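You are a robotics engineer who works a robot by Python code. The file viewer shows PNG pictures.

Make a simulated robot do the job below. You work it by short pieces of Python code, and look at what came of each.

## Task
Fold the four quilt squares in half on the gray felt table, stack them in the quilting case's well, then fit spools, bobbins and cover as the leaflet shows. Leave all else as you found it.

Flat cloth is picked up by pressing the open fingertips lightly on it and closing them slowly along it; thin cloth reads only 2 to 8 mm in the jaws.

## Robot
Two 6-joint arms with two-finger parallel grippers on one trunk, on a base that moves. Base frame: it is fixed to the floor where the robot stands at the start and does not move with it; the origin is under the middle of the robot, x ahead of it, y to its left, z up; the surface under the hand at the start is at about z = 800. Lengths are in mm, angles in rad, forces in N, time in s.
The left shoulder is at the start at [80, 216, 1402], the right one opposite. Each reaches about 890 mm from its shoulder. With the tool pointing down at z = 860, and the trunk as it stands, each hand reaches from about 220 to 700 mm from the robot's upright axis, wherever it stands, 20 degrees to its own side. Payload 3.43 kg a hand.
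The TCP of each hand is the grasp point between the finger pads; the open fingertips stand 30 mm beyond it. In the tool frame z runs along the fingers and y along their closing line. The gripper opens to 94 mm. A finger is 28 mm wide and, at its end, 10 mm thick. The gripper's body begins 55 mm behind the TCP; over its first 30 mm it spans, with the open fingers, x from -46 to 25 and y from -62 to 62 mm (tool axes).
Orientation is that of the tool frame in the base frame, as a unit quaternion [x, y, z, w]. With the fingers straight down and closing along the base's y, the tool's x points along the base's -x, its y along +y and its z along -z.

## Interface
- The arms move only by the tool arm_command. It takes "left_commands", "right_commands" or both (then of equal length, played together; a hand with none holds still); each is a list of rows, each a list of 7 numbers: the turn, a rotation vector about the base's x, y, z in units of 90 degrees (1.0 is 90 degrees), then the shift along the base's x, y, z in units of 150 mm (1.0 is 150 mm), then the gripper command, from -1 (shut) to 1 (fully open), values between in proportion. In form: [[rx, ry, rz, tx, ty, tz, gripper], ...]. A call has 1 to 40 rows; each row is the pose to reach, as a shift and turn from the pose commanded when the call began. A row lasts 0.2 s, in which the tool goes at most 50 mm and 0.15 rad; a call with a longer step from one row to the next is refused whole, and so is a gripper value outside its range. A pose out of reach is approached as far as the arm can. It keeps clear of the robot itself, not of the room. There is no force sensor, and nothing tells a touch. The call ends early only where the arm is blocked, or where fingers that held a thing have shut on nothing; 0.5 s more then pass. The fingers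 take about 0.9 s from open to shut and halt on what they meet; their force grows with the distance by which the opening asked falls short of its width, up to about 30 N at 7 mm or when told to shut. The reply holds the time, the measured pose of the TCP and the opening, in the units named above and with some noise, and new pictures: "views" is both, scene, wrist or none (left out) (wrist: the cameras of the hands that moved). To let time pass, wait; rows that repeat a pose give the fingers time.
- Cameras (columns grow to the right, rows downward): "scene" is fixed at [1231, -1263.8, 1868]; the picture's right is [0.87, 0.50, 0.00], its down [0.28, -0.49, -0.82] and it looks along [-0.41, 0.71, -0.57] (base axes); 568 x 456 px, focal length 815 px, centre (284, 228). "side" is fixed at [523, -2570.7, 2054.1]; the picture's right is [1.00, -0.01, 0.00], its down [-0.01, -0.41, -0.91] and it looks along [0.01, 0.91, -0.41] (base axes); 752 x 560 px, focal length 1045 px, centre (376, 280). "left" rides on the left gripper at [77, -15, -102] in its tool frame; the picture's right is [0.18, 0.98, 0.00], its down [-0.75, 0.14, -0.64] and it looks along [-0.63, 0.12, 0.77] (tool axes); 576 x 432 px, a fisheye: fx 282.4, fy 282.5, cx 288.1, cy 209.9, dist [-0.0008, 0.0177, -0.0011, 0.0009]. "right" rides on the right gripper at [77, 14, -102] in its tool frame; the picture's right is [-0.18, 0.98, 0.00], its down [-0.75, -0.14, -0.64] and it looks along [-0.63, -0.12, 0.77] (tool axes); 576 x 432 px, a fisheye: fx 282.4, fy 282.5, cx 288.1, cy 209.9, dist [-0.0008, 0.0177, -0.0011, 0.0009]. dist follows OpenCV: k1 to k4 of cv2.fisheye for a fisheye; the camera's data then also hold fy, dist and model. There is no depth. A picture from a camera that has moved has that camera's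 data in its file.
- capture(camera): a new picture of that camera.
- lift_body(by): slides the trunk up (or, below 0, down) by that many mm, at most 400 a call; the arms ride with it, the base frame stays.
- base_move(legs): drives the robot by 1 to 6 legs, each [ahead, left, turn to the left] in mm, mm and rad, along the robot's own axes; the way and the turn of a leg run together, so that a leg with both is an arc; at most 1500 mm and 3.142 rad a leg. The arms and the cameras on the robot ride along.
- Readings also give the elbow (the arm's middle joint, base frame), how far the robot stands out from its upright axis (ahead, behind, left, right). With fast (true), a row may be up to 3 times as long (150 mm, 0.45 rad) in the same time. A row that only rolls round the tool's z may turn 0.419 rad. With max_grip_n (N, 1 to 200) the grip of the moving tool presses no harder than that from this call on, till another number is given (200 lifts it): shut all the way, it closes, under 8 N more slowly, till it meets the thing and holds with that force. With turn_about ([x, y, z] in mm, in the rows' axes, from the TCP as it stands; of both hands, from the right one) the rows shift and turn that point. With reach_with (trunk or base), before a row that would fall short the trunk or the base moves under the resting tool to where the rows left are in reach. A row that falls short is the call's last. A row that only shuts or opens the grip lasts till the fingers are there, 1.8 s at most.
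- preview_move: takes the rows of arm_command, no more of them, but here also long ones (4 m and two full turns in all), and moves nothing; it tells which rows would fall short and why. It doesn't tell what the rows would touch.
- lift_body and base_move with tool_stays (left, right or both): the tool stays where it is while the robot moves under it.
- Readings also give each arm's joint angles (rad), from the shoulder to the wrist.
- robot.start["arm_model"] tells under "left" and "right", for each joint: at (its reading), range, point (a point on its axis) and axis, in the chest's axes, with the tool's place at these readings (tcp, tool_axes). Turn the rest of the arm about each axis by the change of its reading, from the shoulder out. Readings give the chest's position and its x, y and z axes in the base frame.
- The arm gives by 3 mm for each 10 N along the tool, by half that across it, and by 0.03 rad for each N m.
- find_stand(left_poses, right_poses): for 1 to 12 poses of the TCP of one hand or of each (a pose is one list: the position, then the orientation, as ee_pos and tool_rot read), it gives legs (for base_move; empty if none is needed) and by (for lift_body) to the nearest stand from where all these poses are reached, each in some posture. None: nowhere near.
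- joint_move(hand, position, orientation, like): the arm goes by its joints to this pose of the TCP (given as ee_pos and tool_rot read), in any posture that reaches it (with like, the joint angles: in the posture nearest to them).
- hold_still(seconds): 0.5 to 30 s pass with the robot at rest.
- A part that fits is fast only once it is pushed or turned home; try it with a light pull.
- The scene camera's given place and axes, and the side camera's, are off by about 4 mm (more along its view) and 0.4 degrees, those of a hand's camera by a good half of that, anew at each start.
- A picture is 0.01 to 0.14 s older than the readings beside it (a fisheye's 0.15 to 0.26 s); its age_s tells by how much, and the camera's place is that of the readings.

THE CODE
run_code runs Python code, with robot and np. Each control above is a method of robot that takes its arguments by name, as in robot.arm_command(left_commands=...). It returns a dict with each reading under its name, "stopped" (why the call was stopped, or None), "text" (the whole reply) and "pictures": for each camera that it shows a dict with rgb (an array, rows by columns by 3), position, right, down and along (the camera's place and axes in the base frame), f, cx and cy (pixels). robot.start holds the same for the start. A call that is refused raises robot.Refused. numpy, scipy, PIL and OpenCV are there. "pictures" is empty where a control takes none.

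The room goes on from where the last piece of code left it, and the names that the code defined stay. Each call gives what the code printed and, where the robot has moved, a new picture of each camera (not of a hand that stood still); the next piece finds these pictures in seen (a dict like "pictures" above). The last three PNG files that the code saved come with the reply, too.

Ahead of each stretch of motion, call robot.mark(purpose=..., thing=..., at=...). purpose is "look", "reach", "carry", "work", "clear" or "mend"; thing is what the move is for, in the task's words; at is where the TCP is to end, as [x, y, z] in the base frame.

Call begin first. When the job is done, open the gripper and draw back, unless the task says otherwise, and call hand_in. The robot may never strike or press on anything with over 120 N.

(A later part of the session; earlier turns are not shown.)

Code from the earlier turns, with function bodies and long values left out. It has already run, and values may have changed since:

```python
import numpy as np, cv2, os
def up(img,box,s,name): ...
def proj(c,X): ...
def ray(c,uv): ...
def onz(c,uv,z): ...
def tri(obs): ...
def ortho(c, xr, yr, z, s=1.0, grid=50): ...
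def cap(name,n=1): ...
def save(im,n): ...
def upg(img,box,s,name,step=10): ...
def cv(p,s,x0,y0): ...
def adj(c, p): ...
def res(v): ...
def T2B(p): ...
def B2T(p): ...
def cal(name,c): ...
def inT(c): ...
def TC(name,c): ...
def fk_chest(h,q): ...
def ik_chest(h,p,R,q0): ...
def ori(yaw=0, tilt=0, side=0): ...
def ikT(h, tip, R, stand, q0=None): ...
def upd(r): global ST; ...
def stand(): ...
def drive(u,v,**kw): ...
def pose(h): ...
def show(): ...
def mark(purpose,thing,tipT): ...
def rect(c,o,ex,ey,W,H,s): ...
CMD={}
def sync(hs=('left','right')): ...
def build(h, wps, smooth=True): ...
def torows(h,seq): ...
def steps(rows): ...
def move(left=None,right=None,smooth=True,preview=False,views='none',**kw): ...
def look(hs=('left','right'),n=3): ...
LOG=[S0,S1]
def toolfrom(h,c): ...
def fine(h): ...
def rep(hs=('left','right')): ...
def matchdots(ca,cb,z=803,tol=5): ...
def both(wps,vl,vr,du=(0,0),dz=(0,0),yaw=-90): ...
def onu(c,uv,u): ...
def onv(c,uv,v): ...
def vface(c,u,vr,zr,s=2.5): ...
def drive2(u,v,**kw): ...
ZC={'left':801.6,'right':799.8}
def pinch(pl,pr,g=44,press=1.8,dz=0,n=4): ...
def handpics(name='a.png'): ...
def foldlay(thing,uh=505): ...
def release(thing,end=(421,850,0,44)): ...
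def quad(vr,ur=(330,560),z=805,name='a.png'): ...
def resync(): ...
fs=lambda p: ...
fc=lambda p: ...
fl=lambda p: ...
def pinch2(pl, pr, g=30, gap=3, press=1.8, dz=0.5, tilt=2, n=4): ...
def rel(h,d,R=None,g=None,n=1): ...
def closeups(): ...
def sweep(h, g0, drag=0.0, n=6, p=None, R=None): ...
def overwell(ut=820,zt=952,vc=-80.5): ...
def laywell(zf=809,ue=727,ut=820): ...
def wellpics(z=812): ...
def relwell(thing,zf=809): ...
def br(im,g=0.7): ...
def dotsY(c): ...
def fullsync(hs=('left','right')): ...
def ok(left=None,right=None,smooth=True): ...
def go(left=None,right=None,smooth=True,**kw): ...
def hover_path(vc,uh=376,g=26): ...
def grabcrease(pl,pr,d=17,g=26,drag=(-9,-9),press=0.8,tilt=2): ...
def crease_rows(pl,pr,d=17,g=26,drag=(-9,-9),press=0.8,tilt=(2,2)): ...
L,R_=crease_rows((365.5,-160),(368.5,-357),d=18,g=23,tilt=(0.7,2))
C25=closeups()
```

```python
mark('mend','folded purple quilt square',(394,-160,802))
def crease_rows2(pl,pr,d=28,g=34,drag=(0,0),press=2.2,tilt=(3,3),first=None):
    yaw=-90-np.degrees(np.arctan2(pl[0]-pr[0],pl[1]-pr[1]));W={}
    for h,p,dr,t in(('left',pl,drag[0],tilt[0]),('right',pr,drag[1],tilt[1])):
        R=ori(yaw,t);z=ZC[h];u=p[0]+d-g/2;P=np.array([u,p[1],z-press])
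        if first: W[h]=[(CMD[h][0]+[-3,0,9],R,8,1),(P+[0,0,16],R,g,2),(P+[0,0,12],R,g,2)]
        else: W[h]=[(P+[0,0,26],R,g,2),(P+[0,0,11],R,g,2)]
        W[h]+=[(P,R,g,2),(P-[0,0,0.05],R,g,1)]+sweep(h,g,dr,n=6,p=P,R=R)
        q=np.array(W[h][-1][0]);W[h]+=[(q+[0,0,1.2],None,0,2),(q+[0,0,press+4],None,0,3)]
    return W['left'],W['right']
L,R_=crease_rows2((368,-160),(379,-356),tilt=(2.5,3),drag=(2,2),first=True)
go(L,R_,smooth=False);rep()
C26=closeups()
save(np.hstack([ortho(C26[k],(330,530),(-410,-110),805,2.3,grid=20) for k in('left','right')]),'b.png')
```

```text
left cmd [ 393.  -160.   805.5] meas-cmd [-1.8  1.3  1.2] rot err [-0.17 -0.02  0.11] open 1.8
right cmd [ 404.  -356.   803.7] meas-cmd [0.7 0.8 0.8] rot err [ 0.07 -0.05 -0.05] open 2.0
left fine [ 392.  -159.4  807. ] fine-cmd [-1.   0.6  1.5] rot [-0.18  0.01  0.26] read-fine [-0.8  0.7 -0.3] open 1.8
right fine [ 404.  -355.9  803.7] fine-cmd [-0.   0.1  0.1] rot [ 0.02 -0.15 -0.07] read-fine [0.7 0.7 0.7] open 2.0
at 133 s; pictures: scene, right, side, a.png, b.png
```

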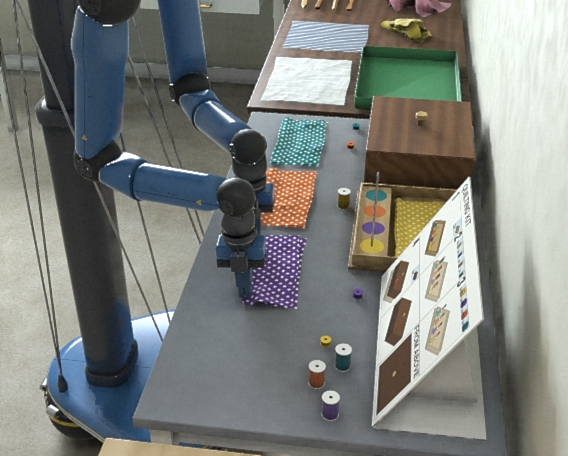

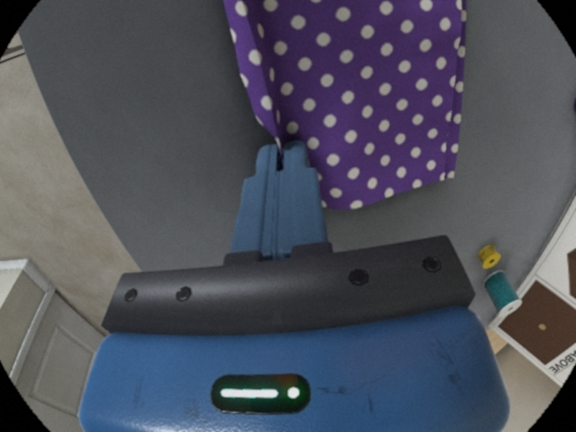

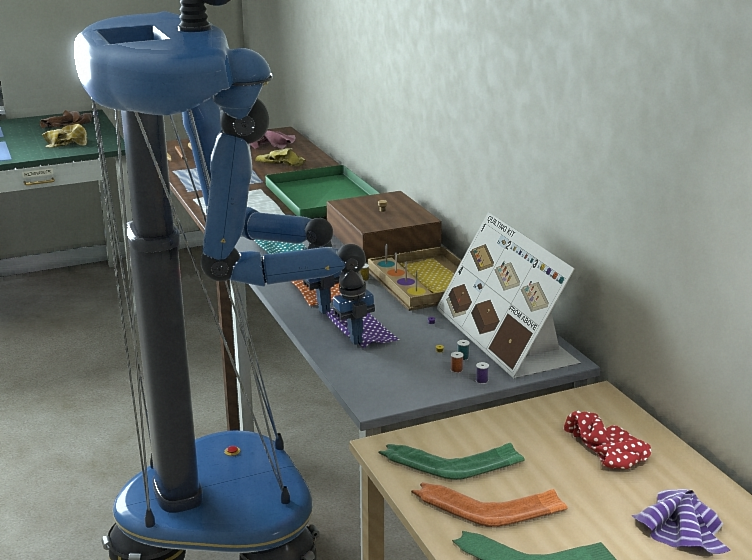

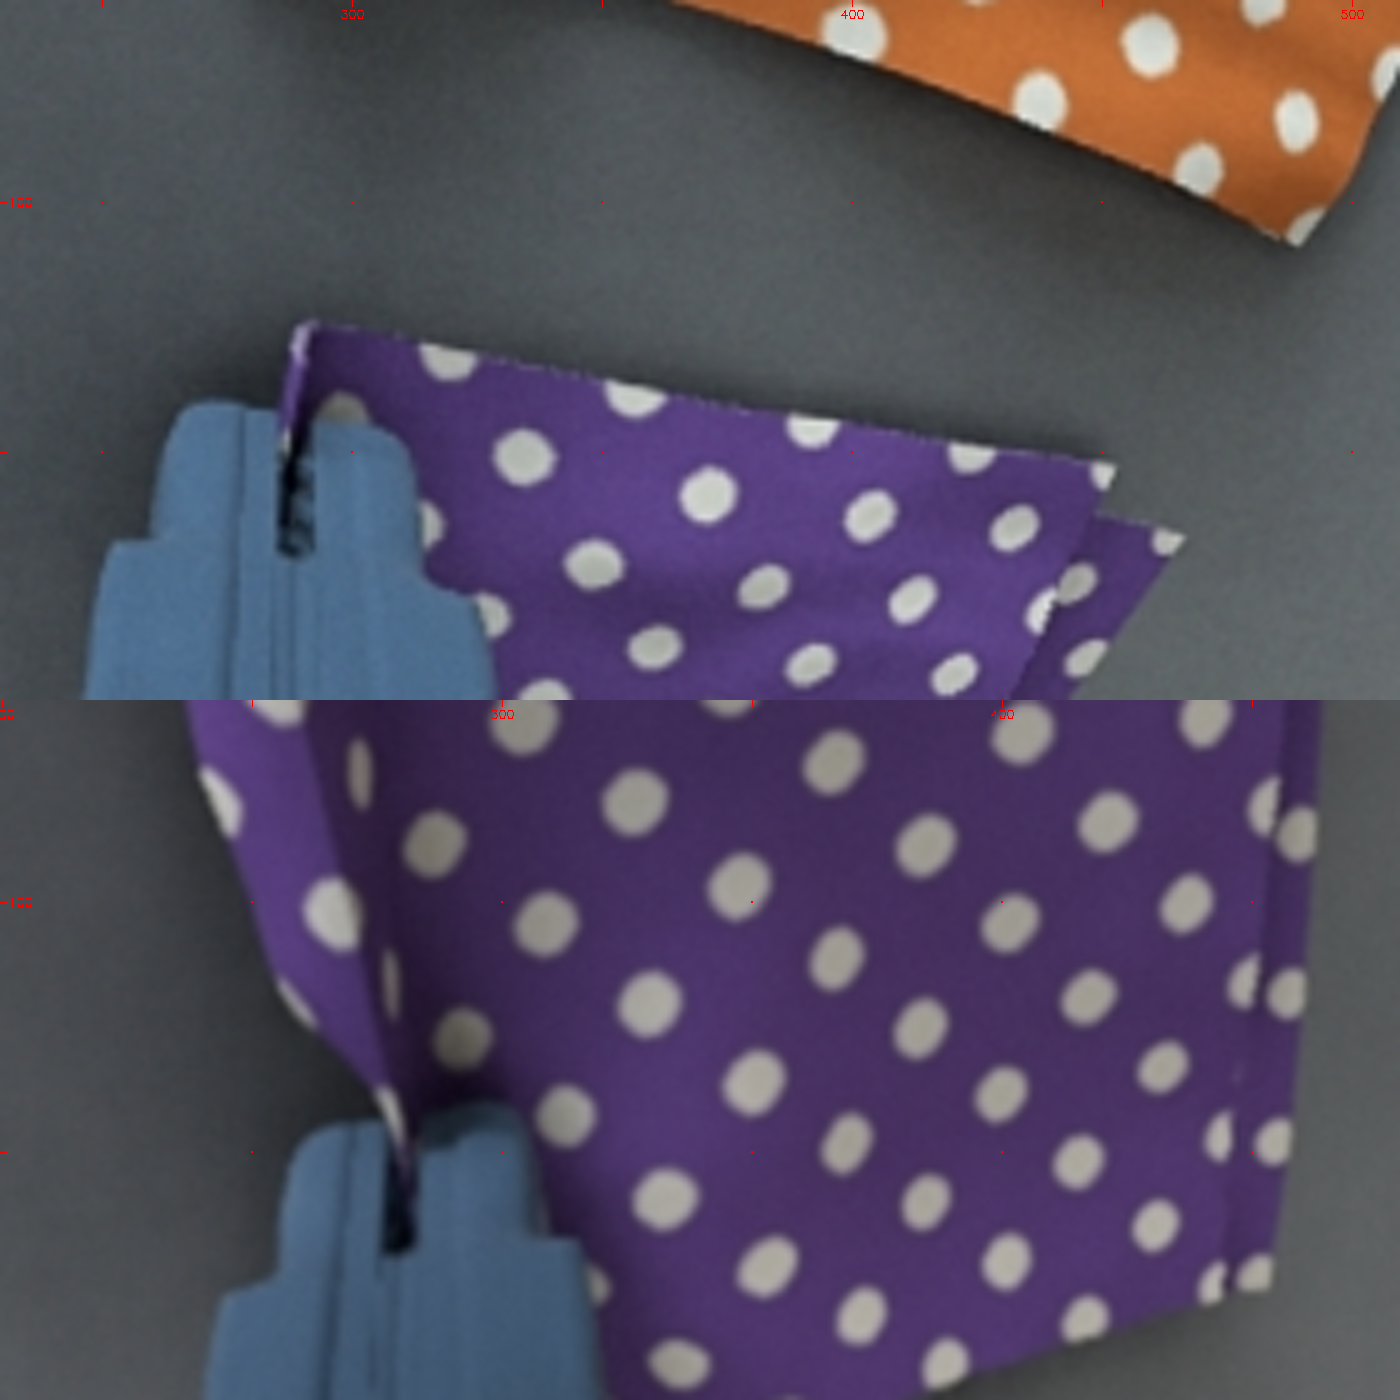

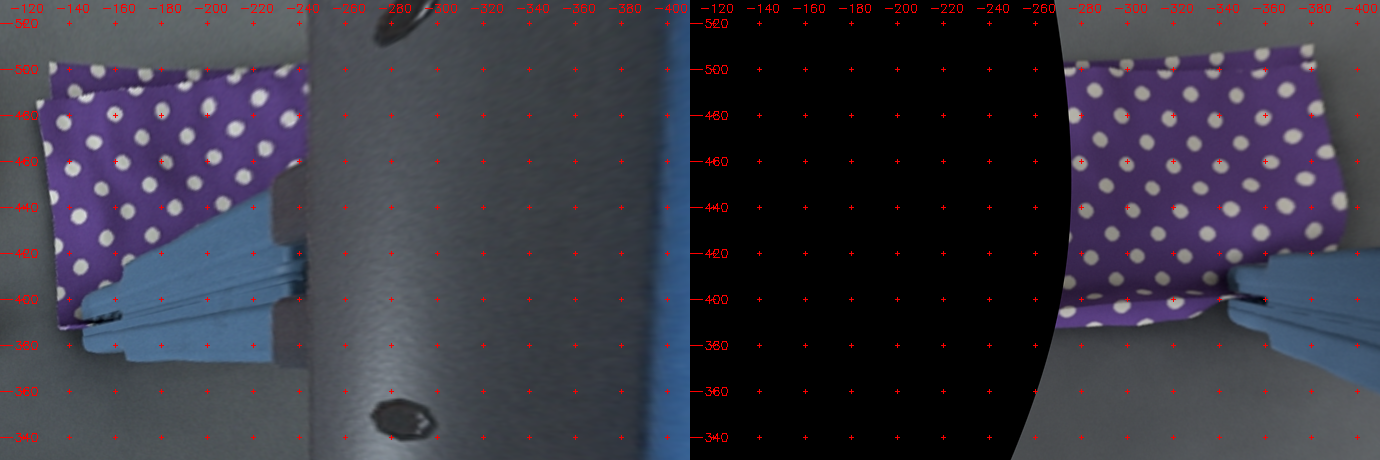

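```python
def carry_rows(vc_cloth,ut=824,zt=962,vc=-80.5):
    pl,pr=CMD['left'][0],CMD['right'][0];W=np.linalg.norm((pl-pr)[:2]);u0=(pl[0]+pr[0])/2;v0=(pl[1]+pr[1])/2;sk=(pl[0]-pr[0])/2
    v1=vc+(v0-vc_cloth)
    pts=[(u0+5,835,3,0,.9,2),(u0+45,925,10,0.03,.3,4),(520,1005,19,0.55,0,5),(620,1040,21,0.95,0,4),(735,1038,21,1,0,3),(ut-8,995,19,1,0,3),(ut,zt,17,1,0,3)]
    L=[((u+k*sk,v0+f*(v1-v0)+W/2,z+.8),ori(-90,t),0,n) for u,z,t,f,k,n in pts]
    R=[((u-k*sk,v0+f*(v1-v0)-W/2,z-.5),ori(-90,t),0,n) for u,z,t,f,k,n in pts]
    return L,R
mark('carry','folded purple quilt square',(726,18,820))
L,R_=carry_rows(-259)
go(L,R_);rep()
C27=look(('left','right','scene','side'))
a=upg(LOG[-1]['side']['rgb'],(380,180,500,310),5,None,step=50);b=upg(br(LOG[-1]['left']['rgb']),(220,30,340,160),5,None,step=50)
save(np.hstack([a,b]),'a.png')
print(onz(C27['left'],np.array([267,66.]),850))
```

```text
left cmd [824.   18.7 962.8] meas-cmd [-1.9  1.2  0.9] rot err [ 0.13  0.17 -0.07] open 1.8
right cmd [ 824.  -177.7  961.5] meas-cmd [0.9 1.4 0.9] rot err [ 0.27 -0.29  0.15] open 2.0
left fine [822.9  19.  964. ] fine-cmd [-1.1  0.3  1.2] rot [0.07 0.25 0.09] read-fine [-0.7  0.9 -0.3] open 1.8
right fine [ 823.9 -176.9  961.5] fine-cmd [-0.1  0.7  0. ] rot [ 0.28 -0.23  0.17] read-fine [1.  0.6 0.8] open 2.0
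[833.08  48.62 850.  ]
at 139 s; pictures: scene, right, left, side, a.png
```

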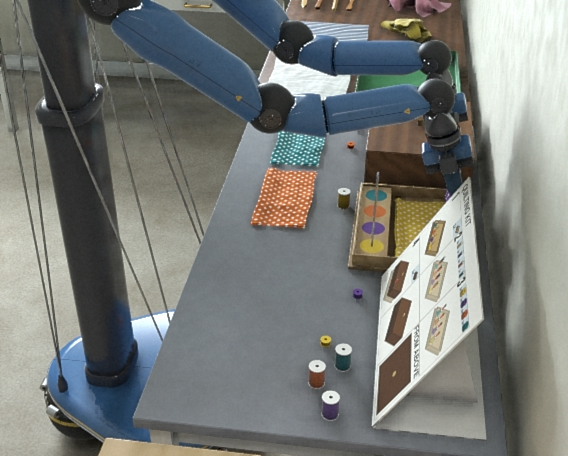

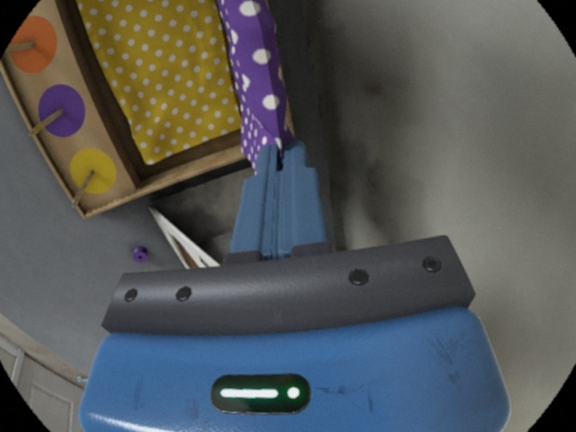

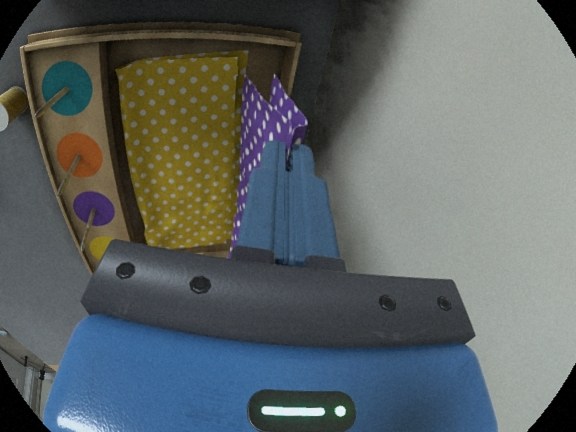

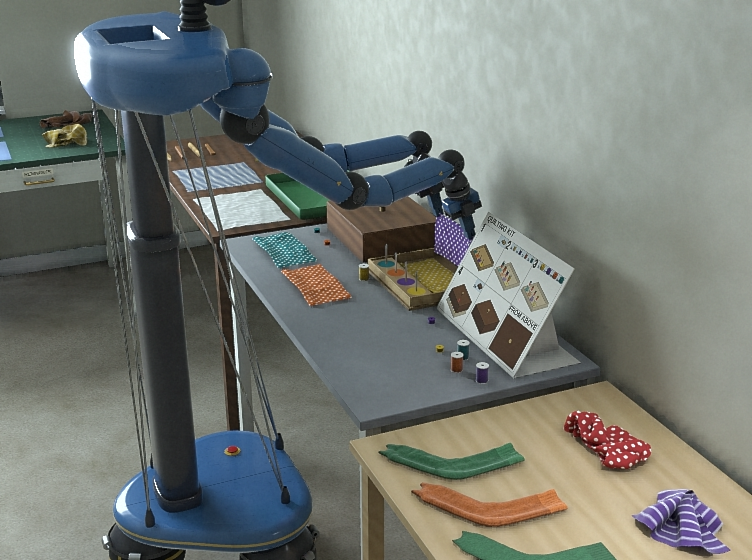

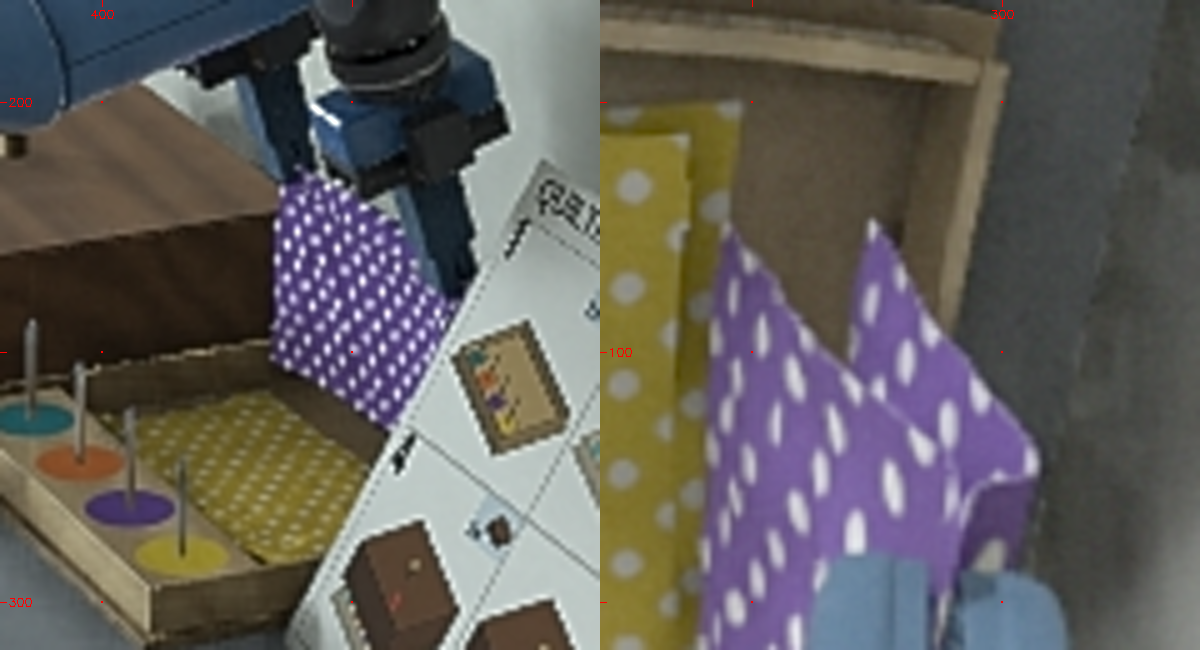

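```python
print(tri([(C27['side'],cv((270,357),5,380,180)),(C27['left'],cv((728-600,222),5,220,30))]))
for z in(840,850):print(onz(C27['left'],cv((873-600,218),5,220,30),z))
for p in[(243,158),(254,174),(218,0)]: print(p,onz(C27['right'],np.array(p,float),845))
```

```text
(array([816.73,  37.89, 839.56]), [array([ 0.3, -0. ]), array([-0.9, -0.4])])
[843.31  40.55 840.  ]
[840.37  42.84 850.  ]
(243, 158) [ 804.8  -225.07  845.  ]
(254, 174) [ 810.66 -246.28  845.  ]
(218, 0) [820.58 -77.22 845.  ]
at 139 s; pictures: none, as the robot has not moved
```

```python
def laywell2(zs,ue=722,ut=835,dv=0,te=1,Lh=120):
    vl,vr=CMD['left'][0][1]+dv,CMD['right'][0][1]+dv
    wps=[(ut,zs+Lh+16,17,0,2),(ut-2,zs+Lh,16,0,2),(ut-16,zs+Lh-13,14,0,2),(ue+63,zs+90,12,0,2),(ue+29,zs+61,te+6,0,2),(ue+7,zs+30,te+2,0,2),(ue,zs+6,te,0,3)]
    return both(wps,vl,vr,dz=(0,-0.5))
L,R_=laywell2(813,dv=6)
go(L,R_);rep()
C28=wellpics(816)
```

```text
left cmd [722.   24.7 819. ] meas-cmd [-1.1  1.   0.8] rot err [-0.15 -0.21 -0.08] open 1.8
right cmd [ 722.  -171.7  818.5] meas-cmd [1.3 0.7 0.9] rot err [-0.15 -0.21  0.11] open 2.0
left fine [721.7  24.8 820.1] fine-cmd [-0.3  0.2  1.1] rot [-0.14 -0.2   0.1 ] read-fine [-0.8  0.8 -0.3] open 1.8
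right fine [ 722.4 -171.7  818.7] fine-cmd [ 0.4 -0.   0.2] rot [-0.12 -0.17  0.11] read-fine [0.9 0.7 0.7] open 2.0
at 142 s; pictures: scene, right, left, side, a.png
```

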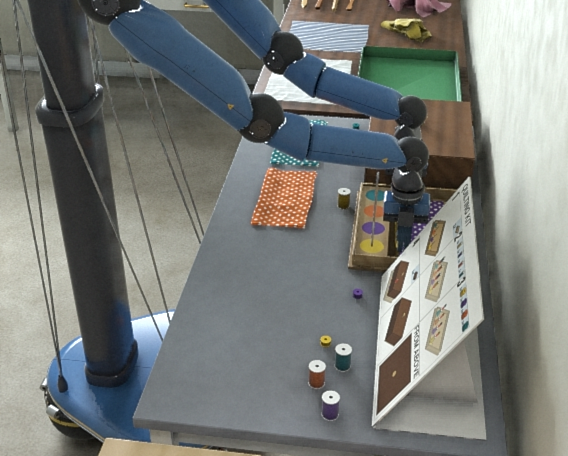

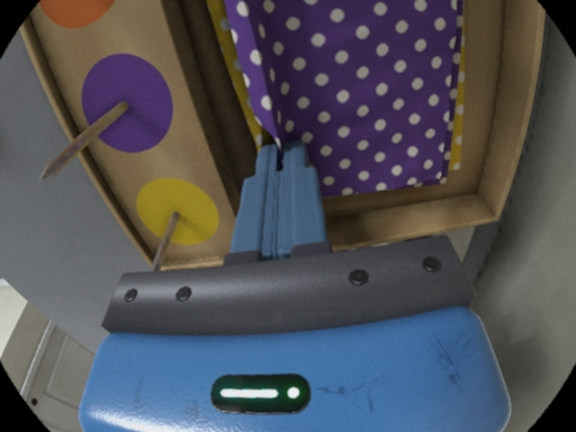

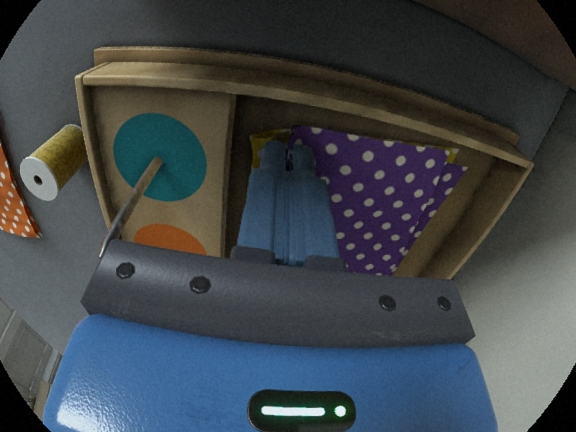

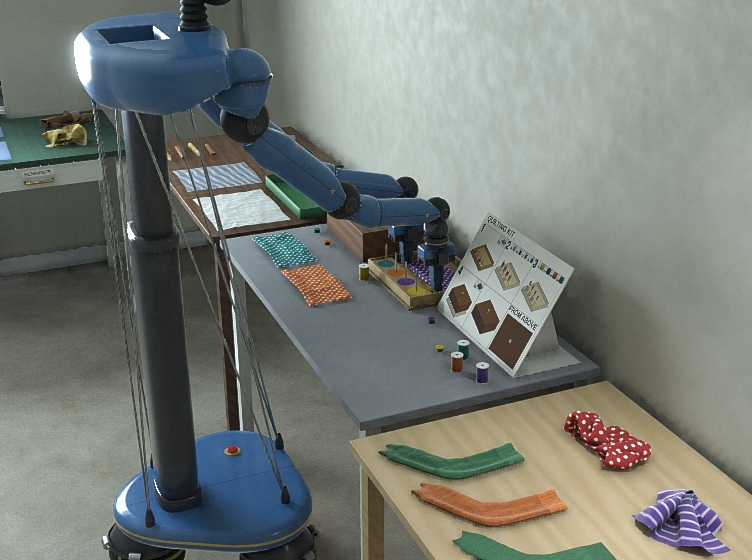

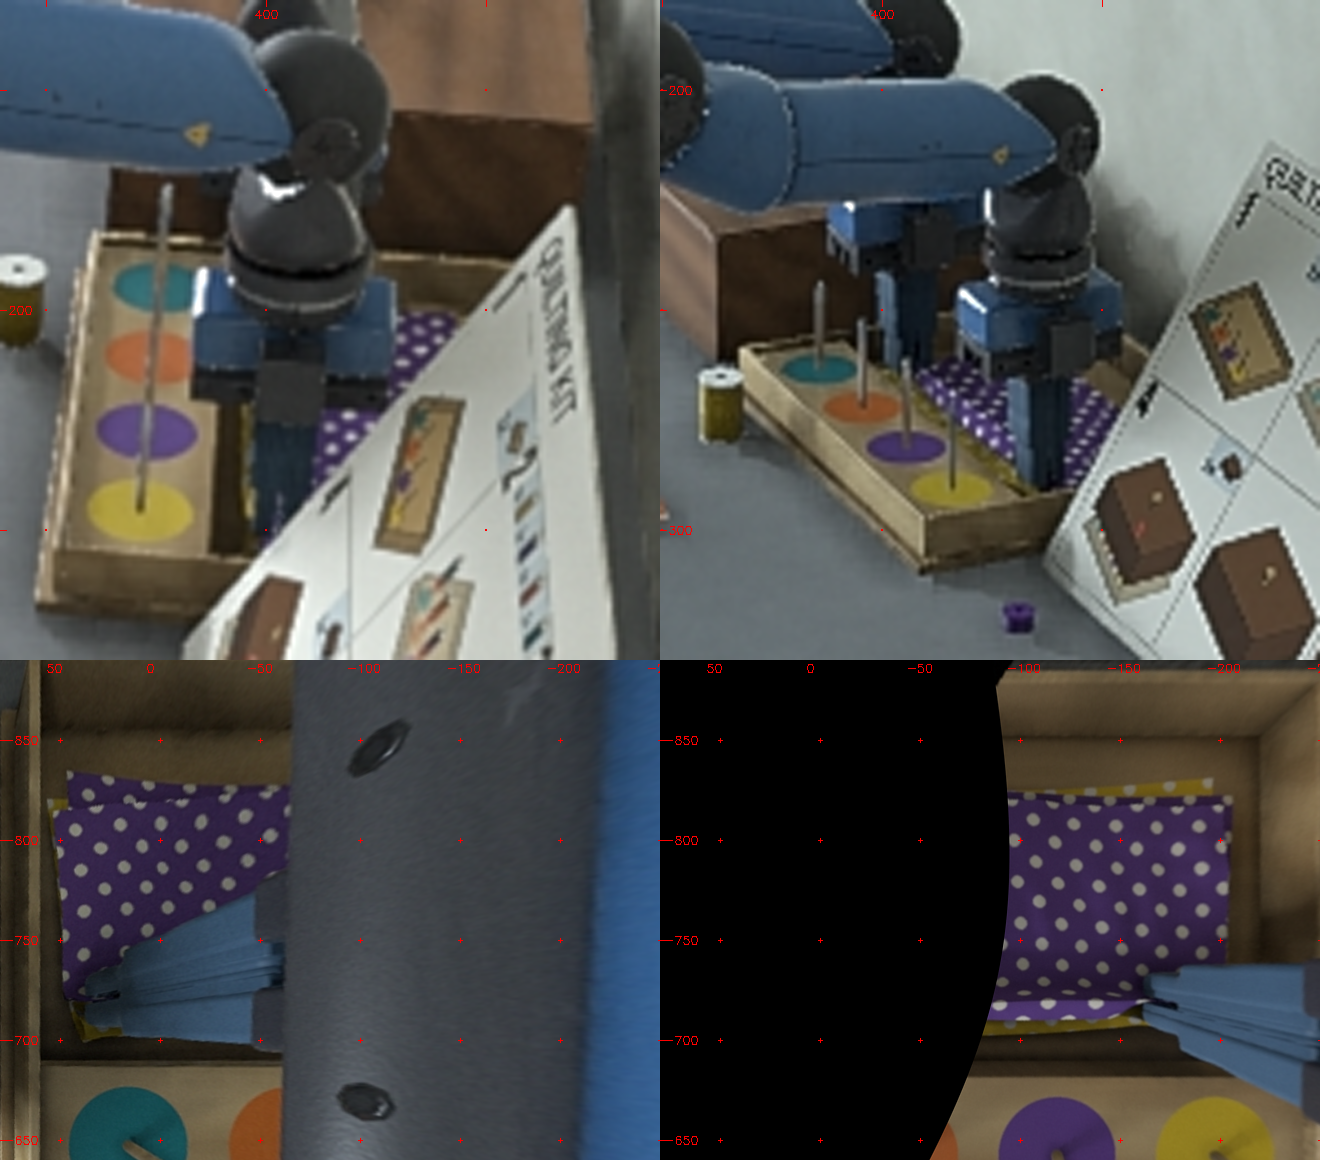

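```python
def relwell2(thing,iron=(8,12)):
    mark('clear',thing,(700,CMD['left'][0][1],925));W={}
    for h,d in zip(('left','right'),iron):
        (u,v,z),R=CMD[h];R0=ori(-90,0)
        W[h]=[((u,v,z+.1),R,12,1),((u-2,v,z+.2),R0,12,2),((u-d,v,z+.5),R0,12,3),((u-d-2,v,z+16),R0,12,2),((704,v,z+55),ori(-90,3),20,2),((700,v,925),ori(-90,6),34,3)]
    go(W['left'],W['right']);rep()
relwell2('folded purple quilt square')
C29=wellpics(817)
a=upg(br(LOG[-1]['left']['rgb']),(240,50,420,270),4,None,step=50);b=upg(br(LOG[-1]['right']['rgb']),(240,0,420,220),4,None,step=50)
save(np.hstack([a,b]),'b.png')
```

```text
left cmd [700.   24.7 925. ] meas-cmd [-1.7  1.5  0.1] rot err [0.03 0.21 0.05] open 34.0
right cmd [ 700.  -171.7  925. ] meas-cmd [0.7 0.5 1.1] rot err [-0.11 -0.01  0.2 ] open 34.0
left fine [699.3  25.3 925.3] fine-cmd [-0.7  0.6  0.3] rot [-0.02  0.22  0.21] read-fine [-1.   0.9 -0.3] open 34.0
right fine [ 700.  -171.7  925.3] fine-cmd [-0.  -0.   0.3] rot [-0.07 -0.01  0.21] read-fine [0.8 0.6 0.7] open 34.0
at 146 s; pictures: scene, right, left, side, a.png, b.png
```

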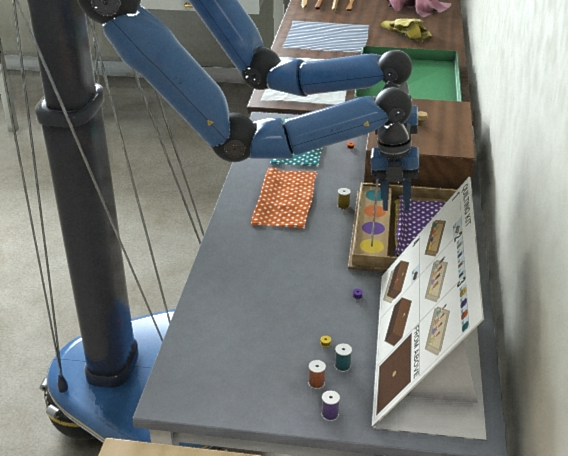

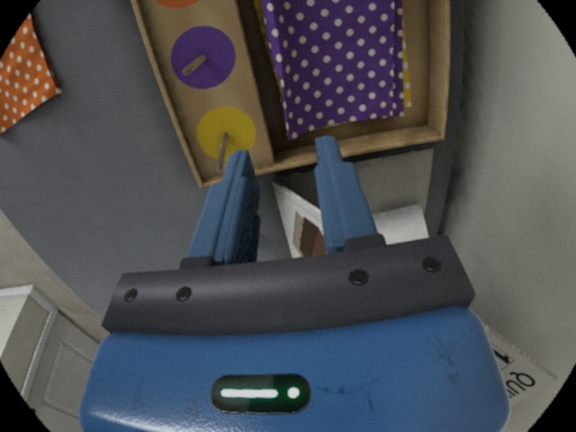

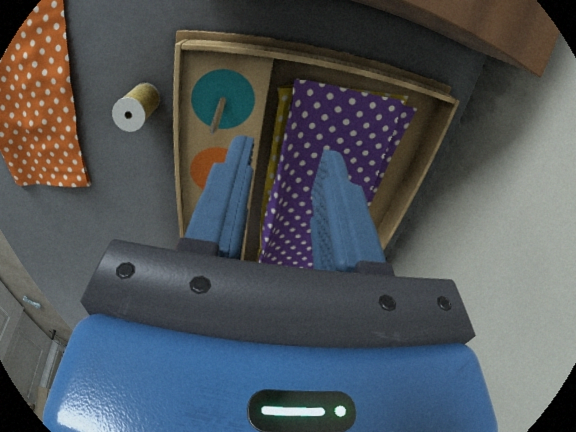

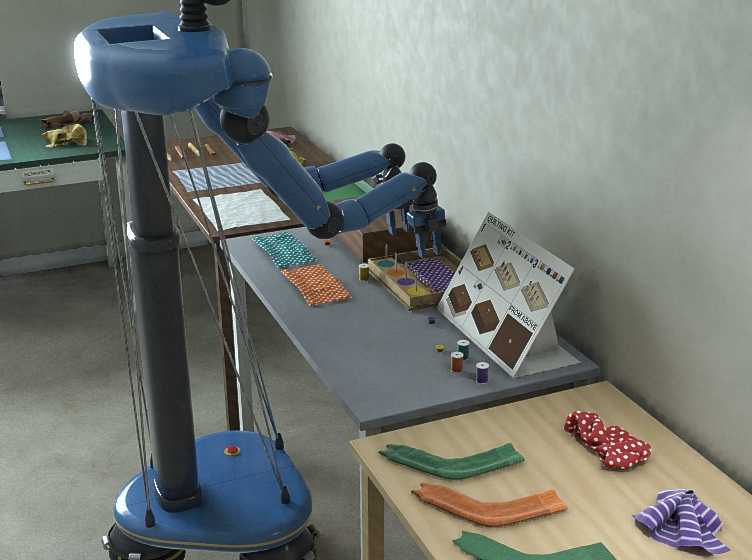

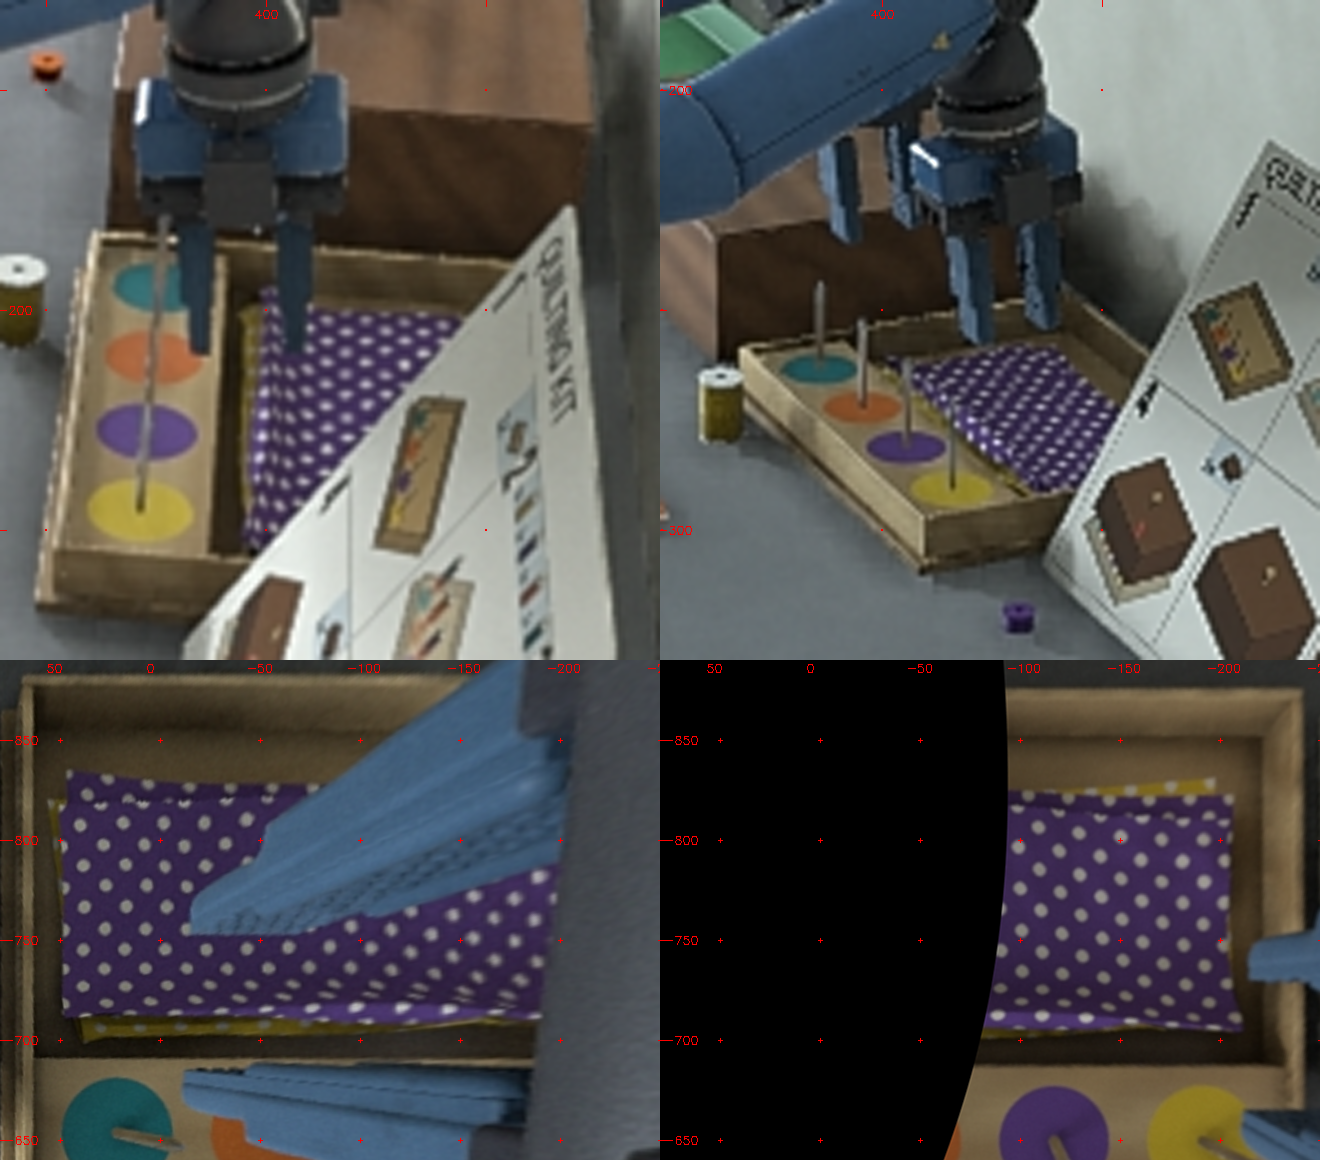

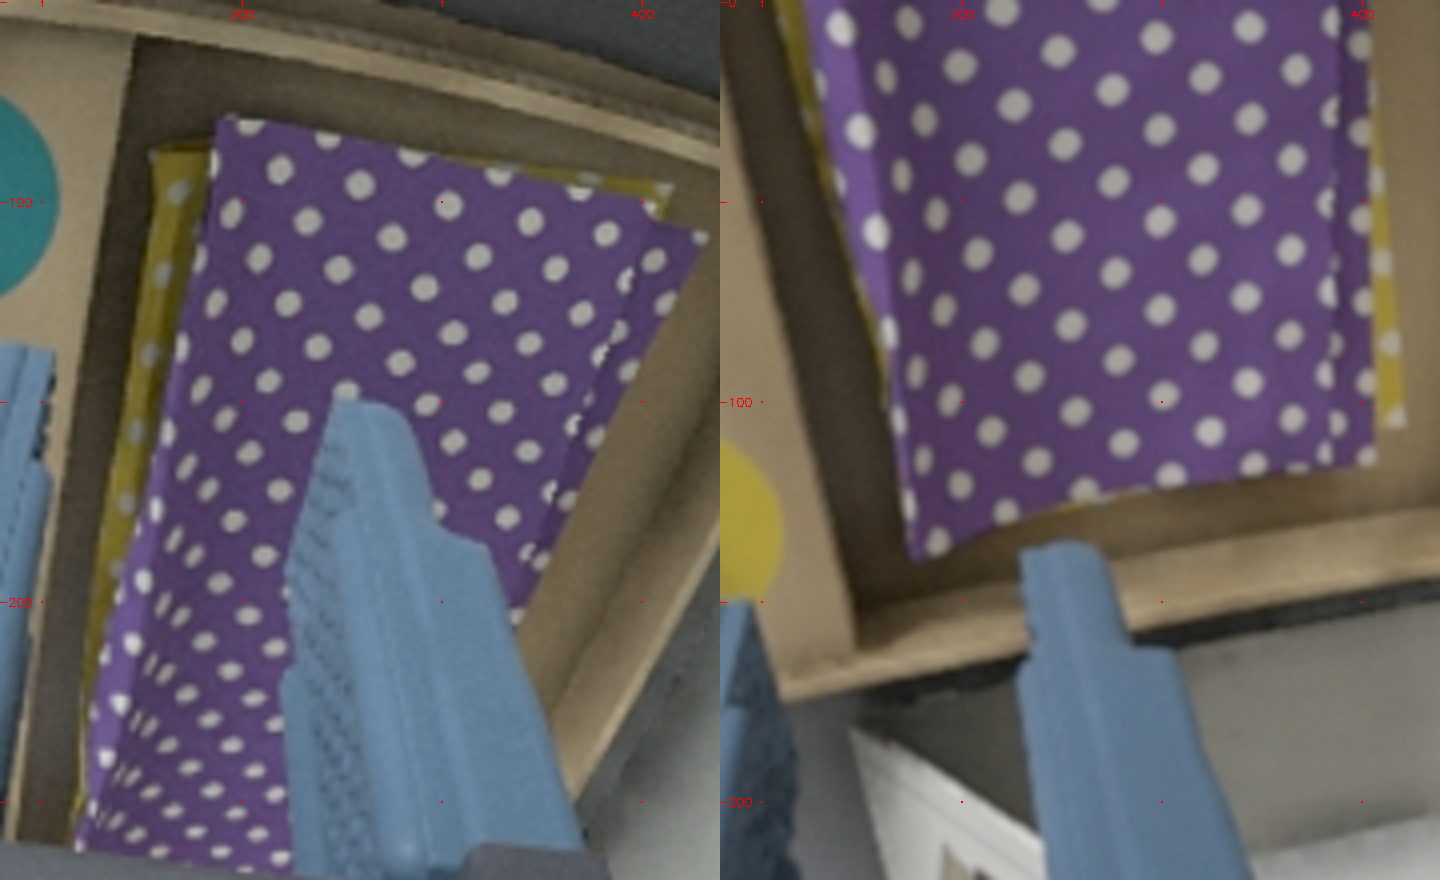

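```python
def hover2(vc,uh=380,g=34):
    vl,vr=CMD['left'][0][1],CMD['right'][0][1];v0=(vl+vr)/2;w=(vl-vr)/2
    pts=[(630,930,6,g,0.08,2),(520,915,4,g,0.45,3),(uh+25,870,3,g,0.92,4),(uh,846,3,g,1,2)]
    L=[((a,v0+f*(vc-v0)+w+f*(95-w),b+.8),ori(-90,t),gg,n) for a,b,t,gg,f,n in pts]
    R=[((a,v0+f*(vc-v0)-w-f*(95-w),b-.5),ori(-90,t),gg,n) for a,b,t,gg,f,n in pts]
    return L,R
mark('reach','folded orange quilt square',(394,126,802))
go(*hover2(31));rep()
C30=look()
save(np.hstack([ortho(C30[k],(330,530),(-120,180),807,2.3,grid=20) for k in('left','right')]),'a.png')
```

```text
left cmd [380.  126.  846.8] meas-cmd [-1.7  1.6 -0.1] rot err [ 0.14 -0.08  0.02] open 34.0
right cmd [380.  -64.  845.5] meas-cmd [0.6 0.8 0.2] rot err [ 0.14 -0.08  0.18] open 34.0
left fine [379.1 126.7 847.1] fine-cmd [-0.9  0.7  0.3] rot [ 0.21 -0.1   0.17] read-fine [-0.8  0.8 -0.3] open 34.0
right fine [379.9 -63.8 845. ] fine-cmd [-0.1  0.2 -0.5] rot [ 0.18 -0.09  0.19] read-fine [0.7 0.6 0.8] open 34.0
at 149 s; pictures: scene, right, left, side, a.png
```

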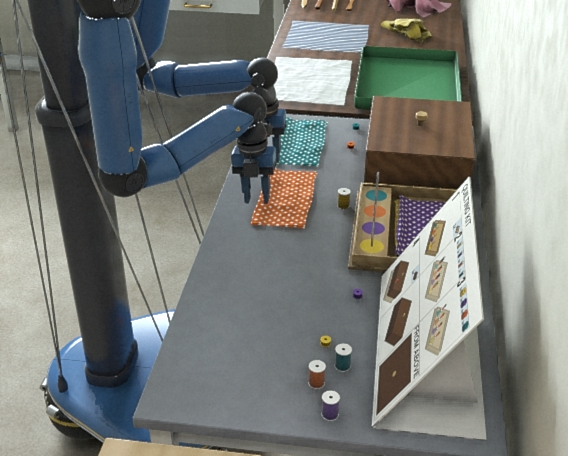

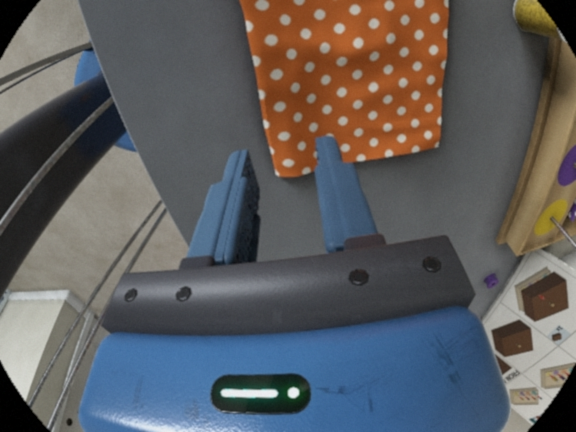

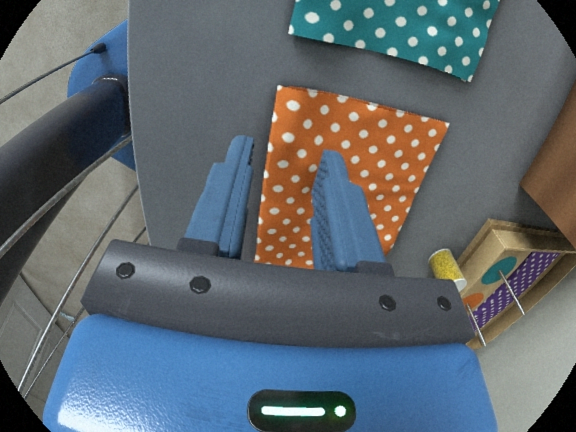

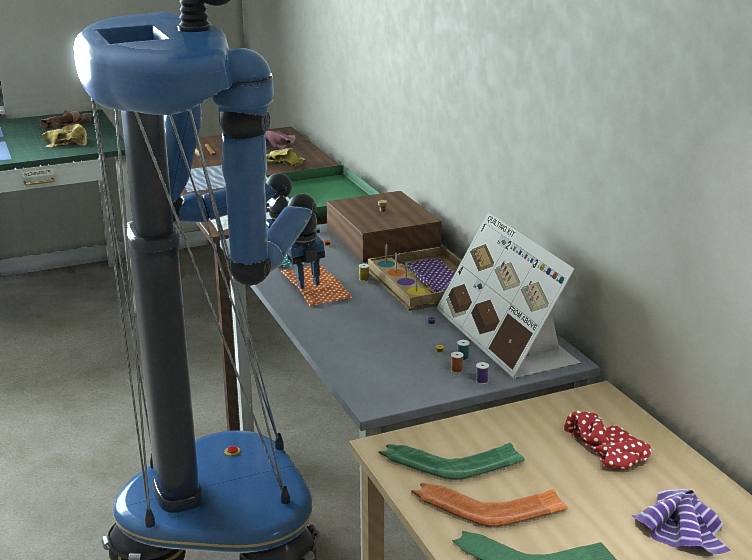

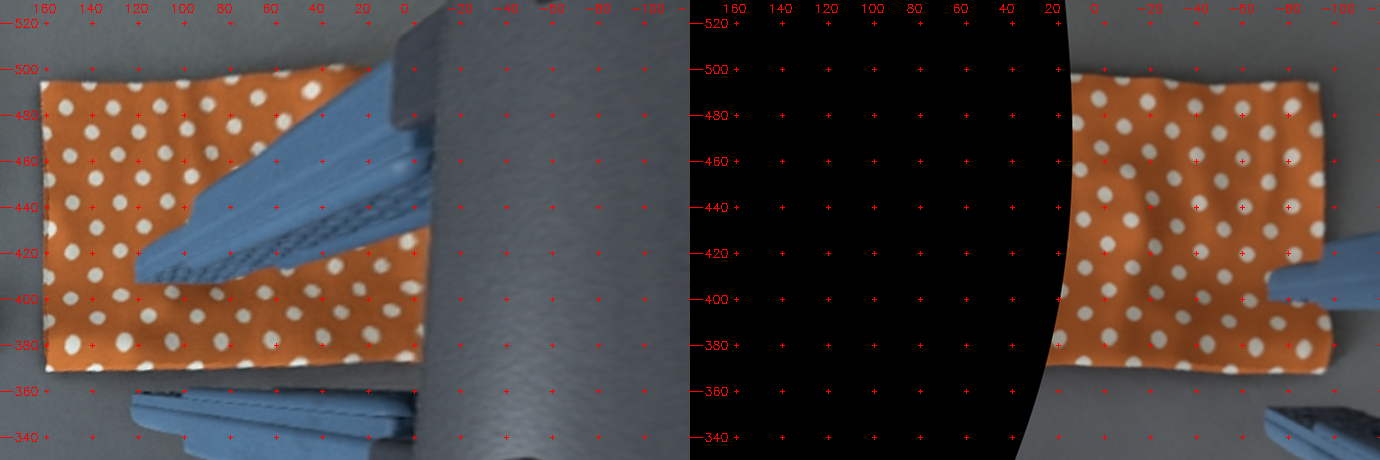

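```python
L,R_=crease_rows2((369.5,127.5),(368,-62.5),tilt=(3,3),drag=(-5,-5),press=2.6)
go(L,R_,smooth=False);rep()
C31=closeups()
save(np.hstack([ortho(C31[k],(330,530),(-120,180),805,2.3,grid=20) for k in('left','right')]),'b.png')
```

```text
left cmd [401.5 127.5 805.5] meas-cmd [-1.6  1.6  0.4] rot err [ 0.1   0.17 -0.1 ] open 1.8
right cmd [400.  -62.5 803.7] meas-cmd [0.9 1.4 0.6] rot err [0.19 0.23 0.31] open 1.8
left fine [400.7 128.2 806. ] fine-cmd [-0.8  0.7  0.6] rot [0.06 0.25 0.19] read-fine [-0.8  0.9 -0.2] open 1.8
right fine [400.2 -61.7 803.5] fine-cmd [ 0.2  0.8 -0.2] rot [0.12 0.25 0.3 ] read-fine [0.7 0.6 0.8] open 1.8
at 154 s; pictures: scene, right, left, side, a.png, b.png
```

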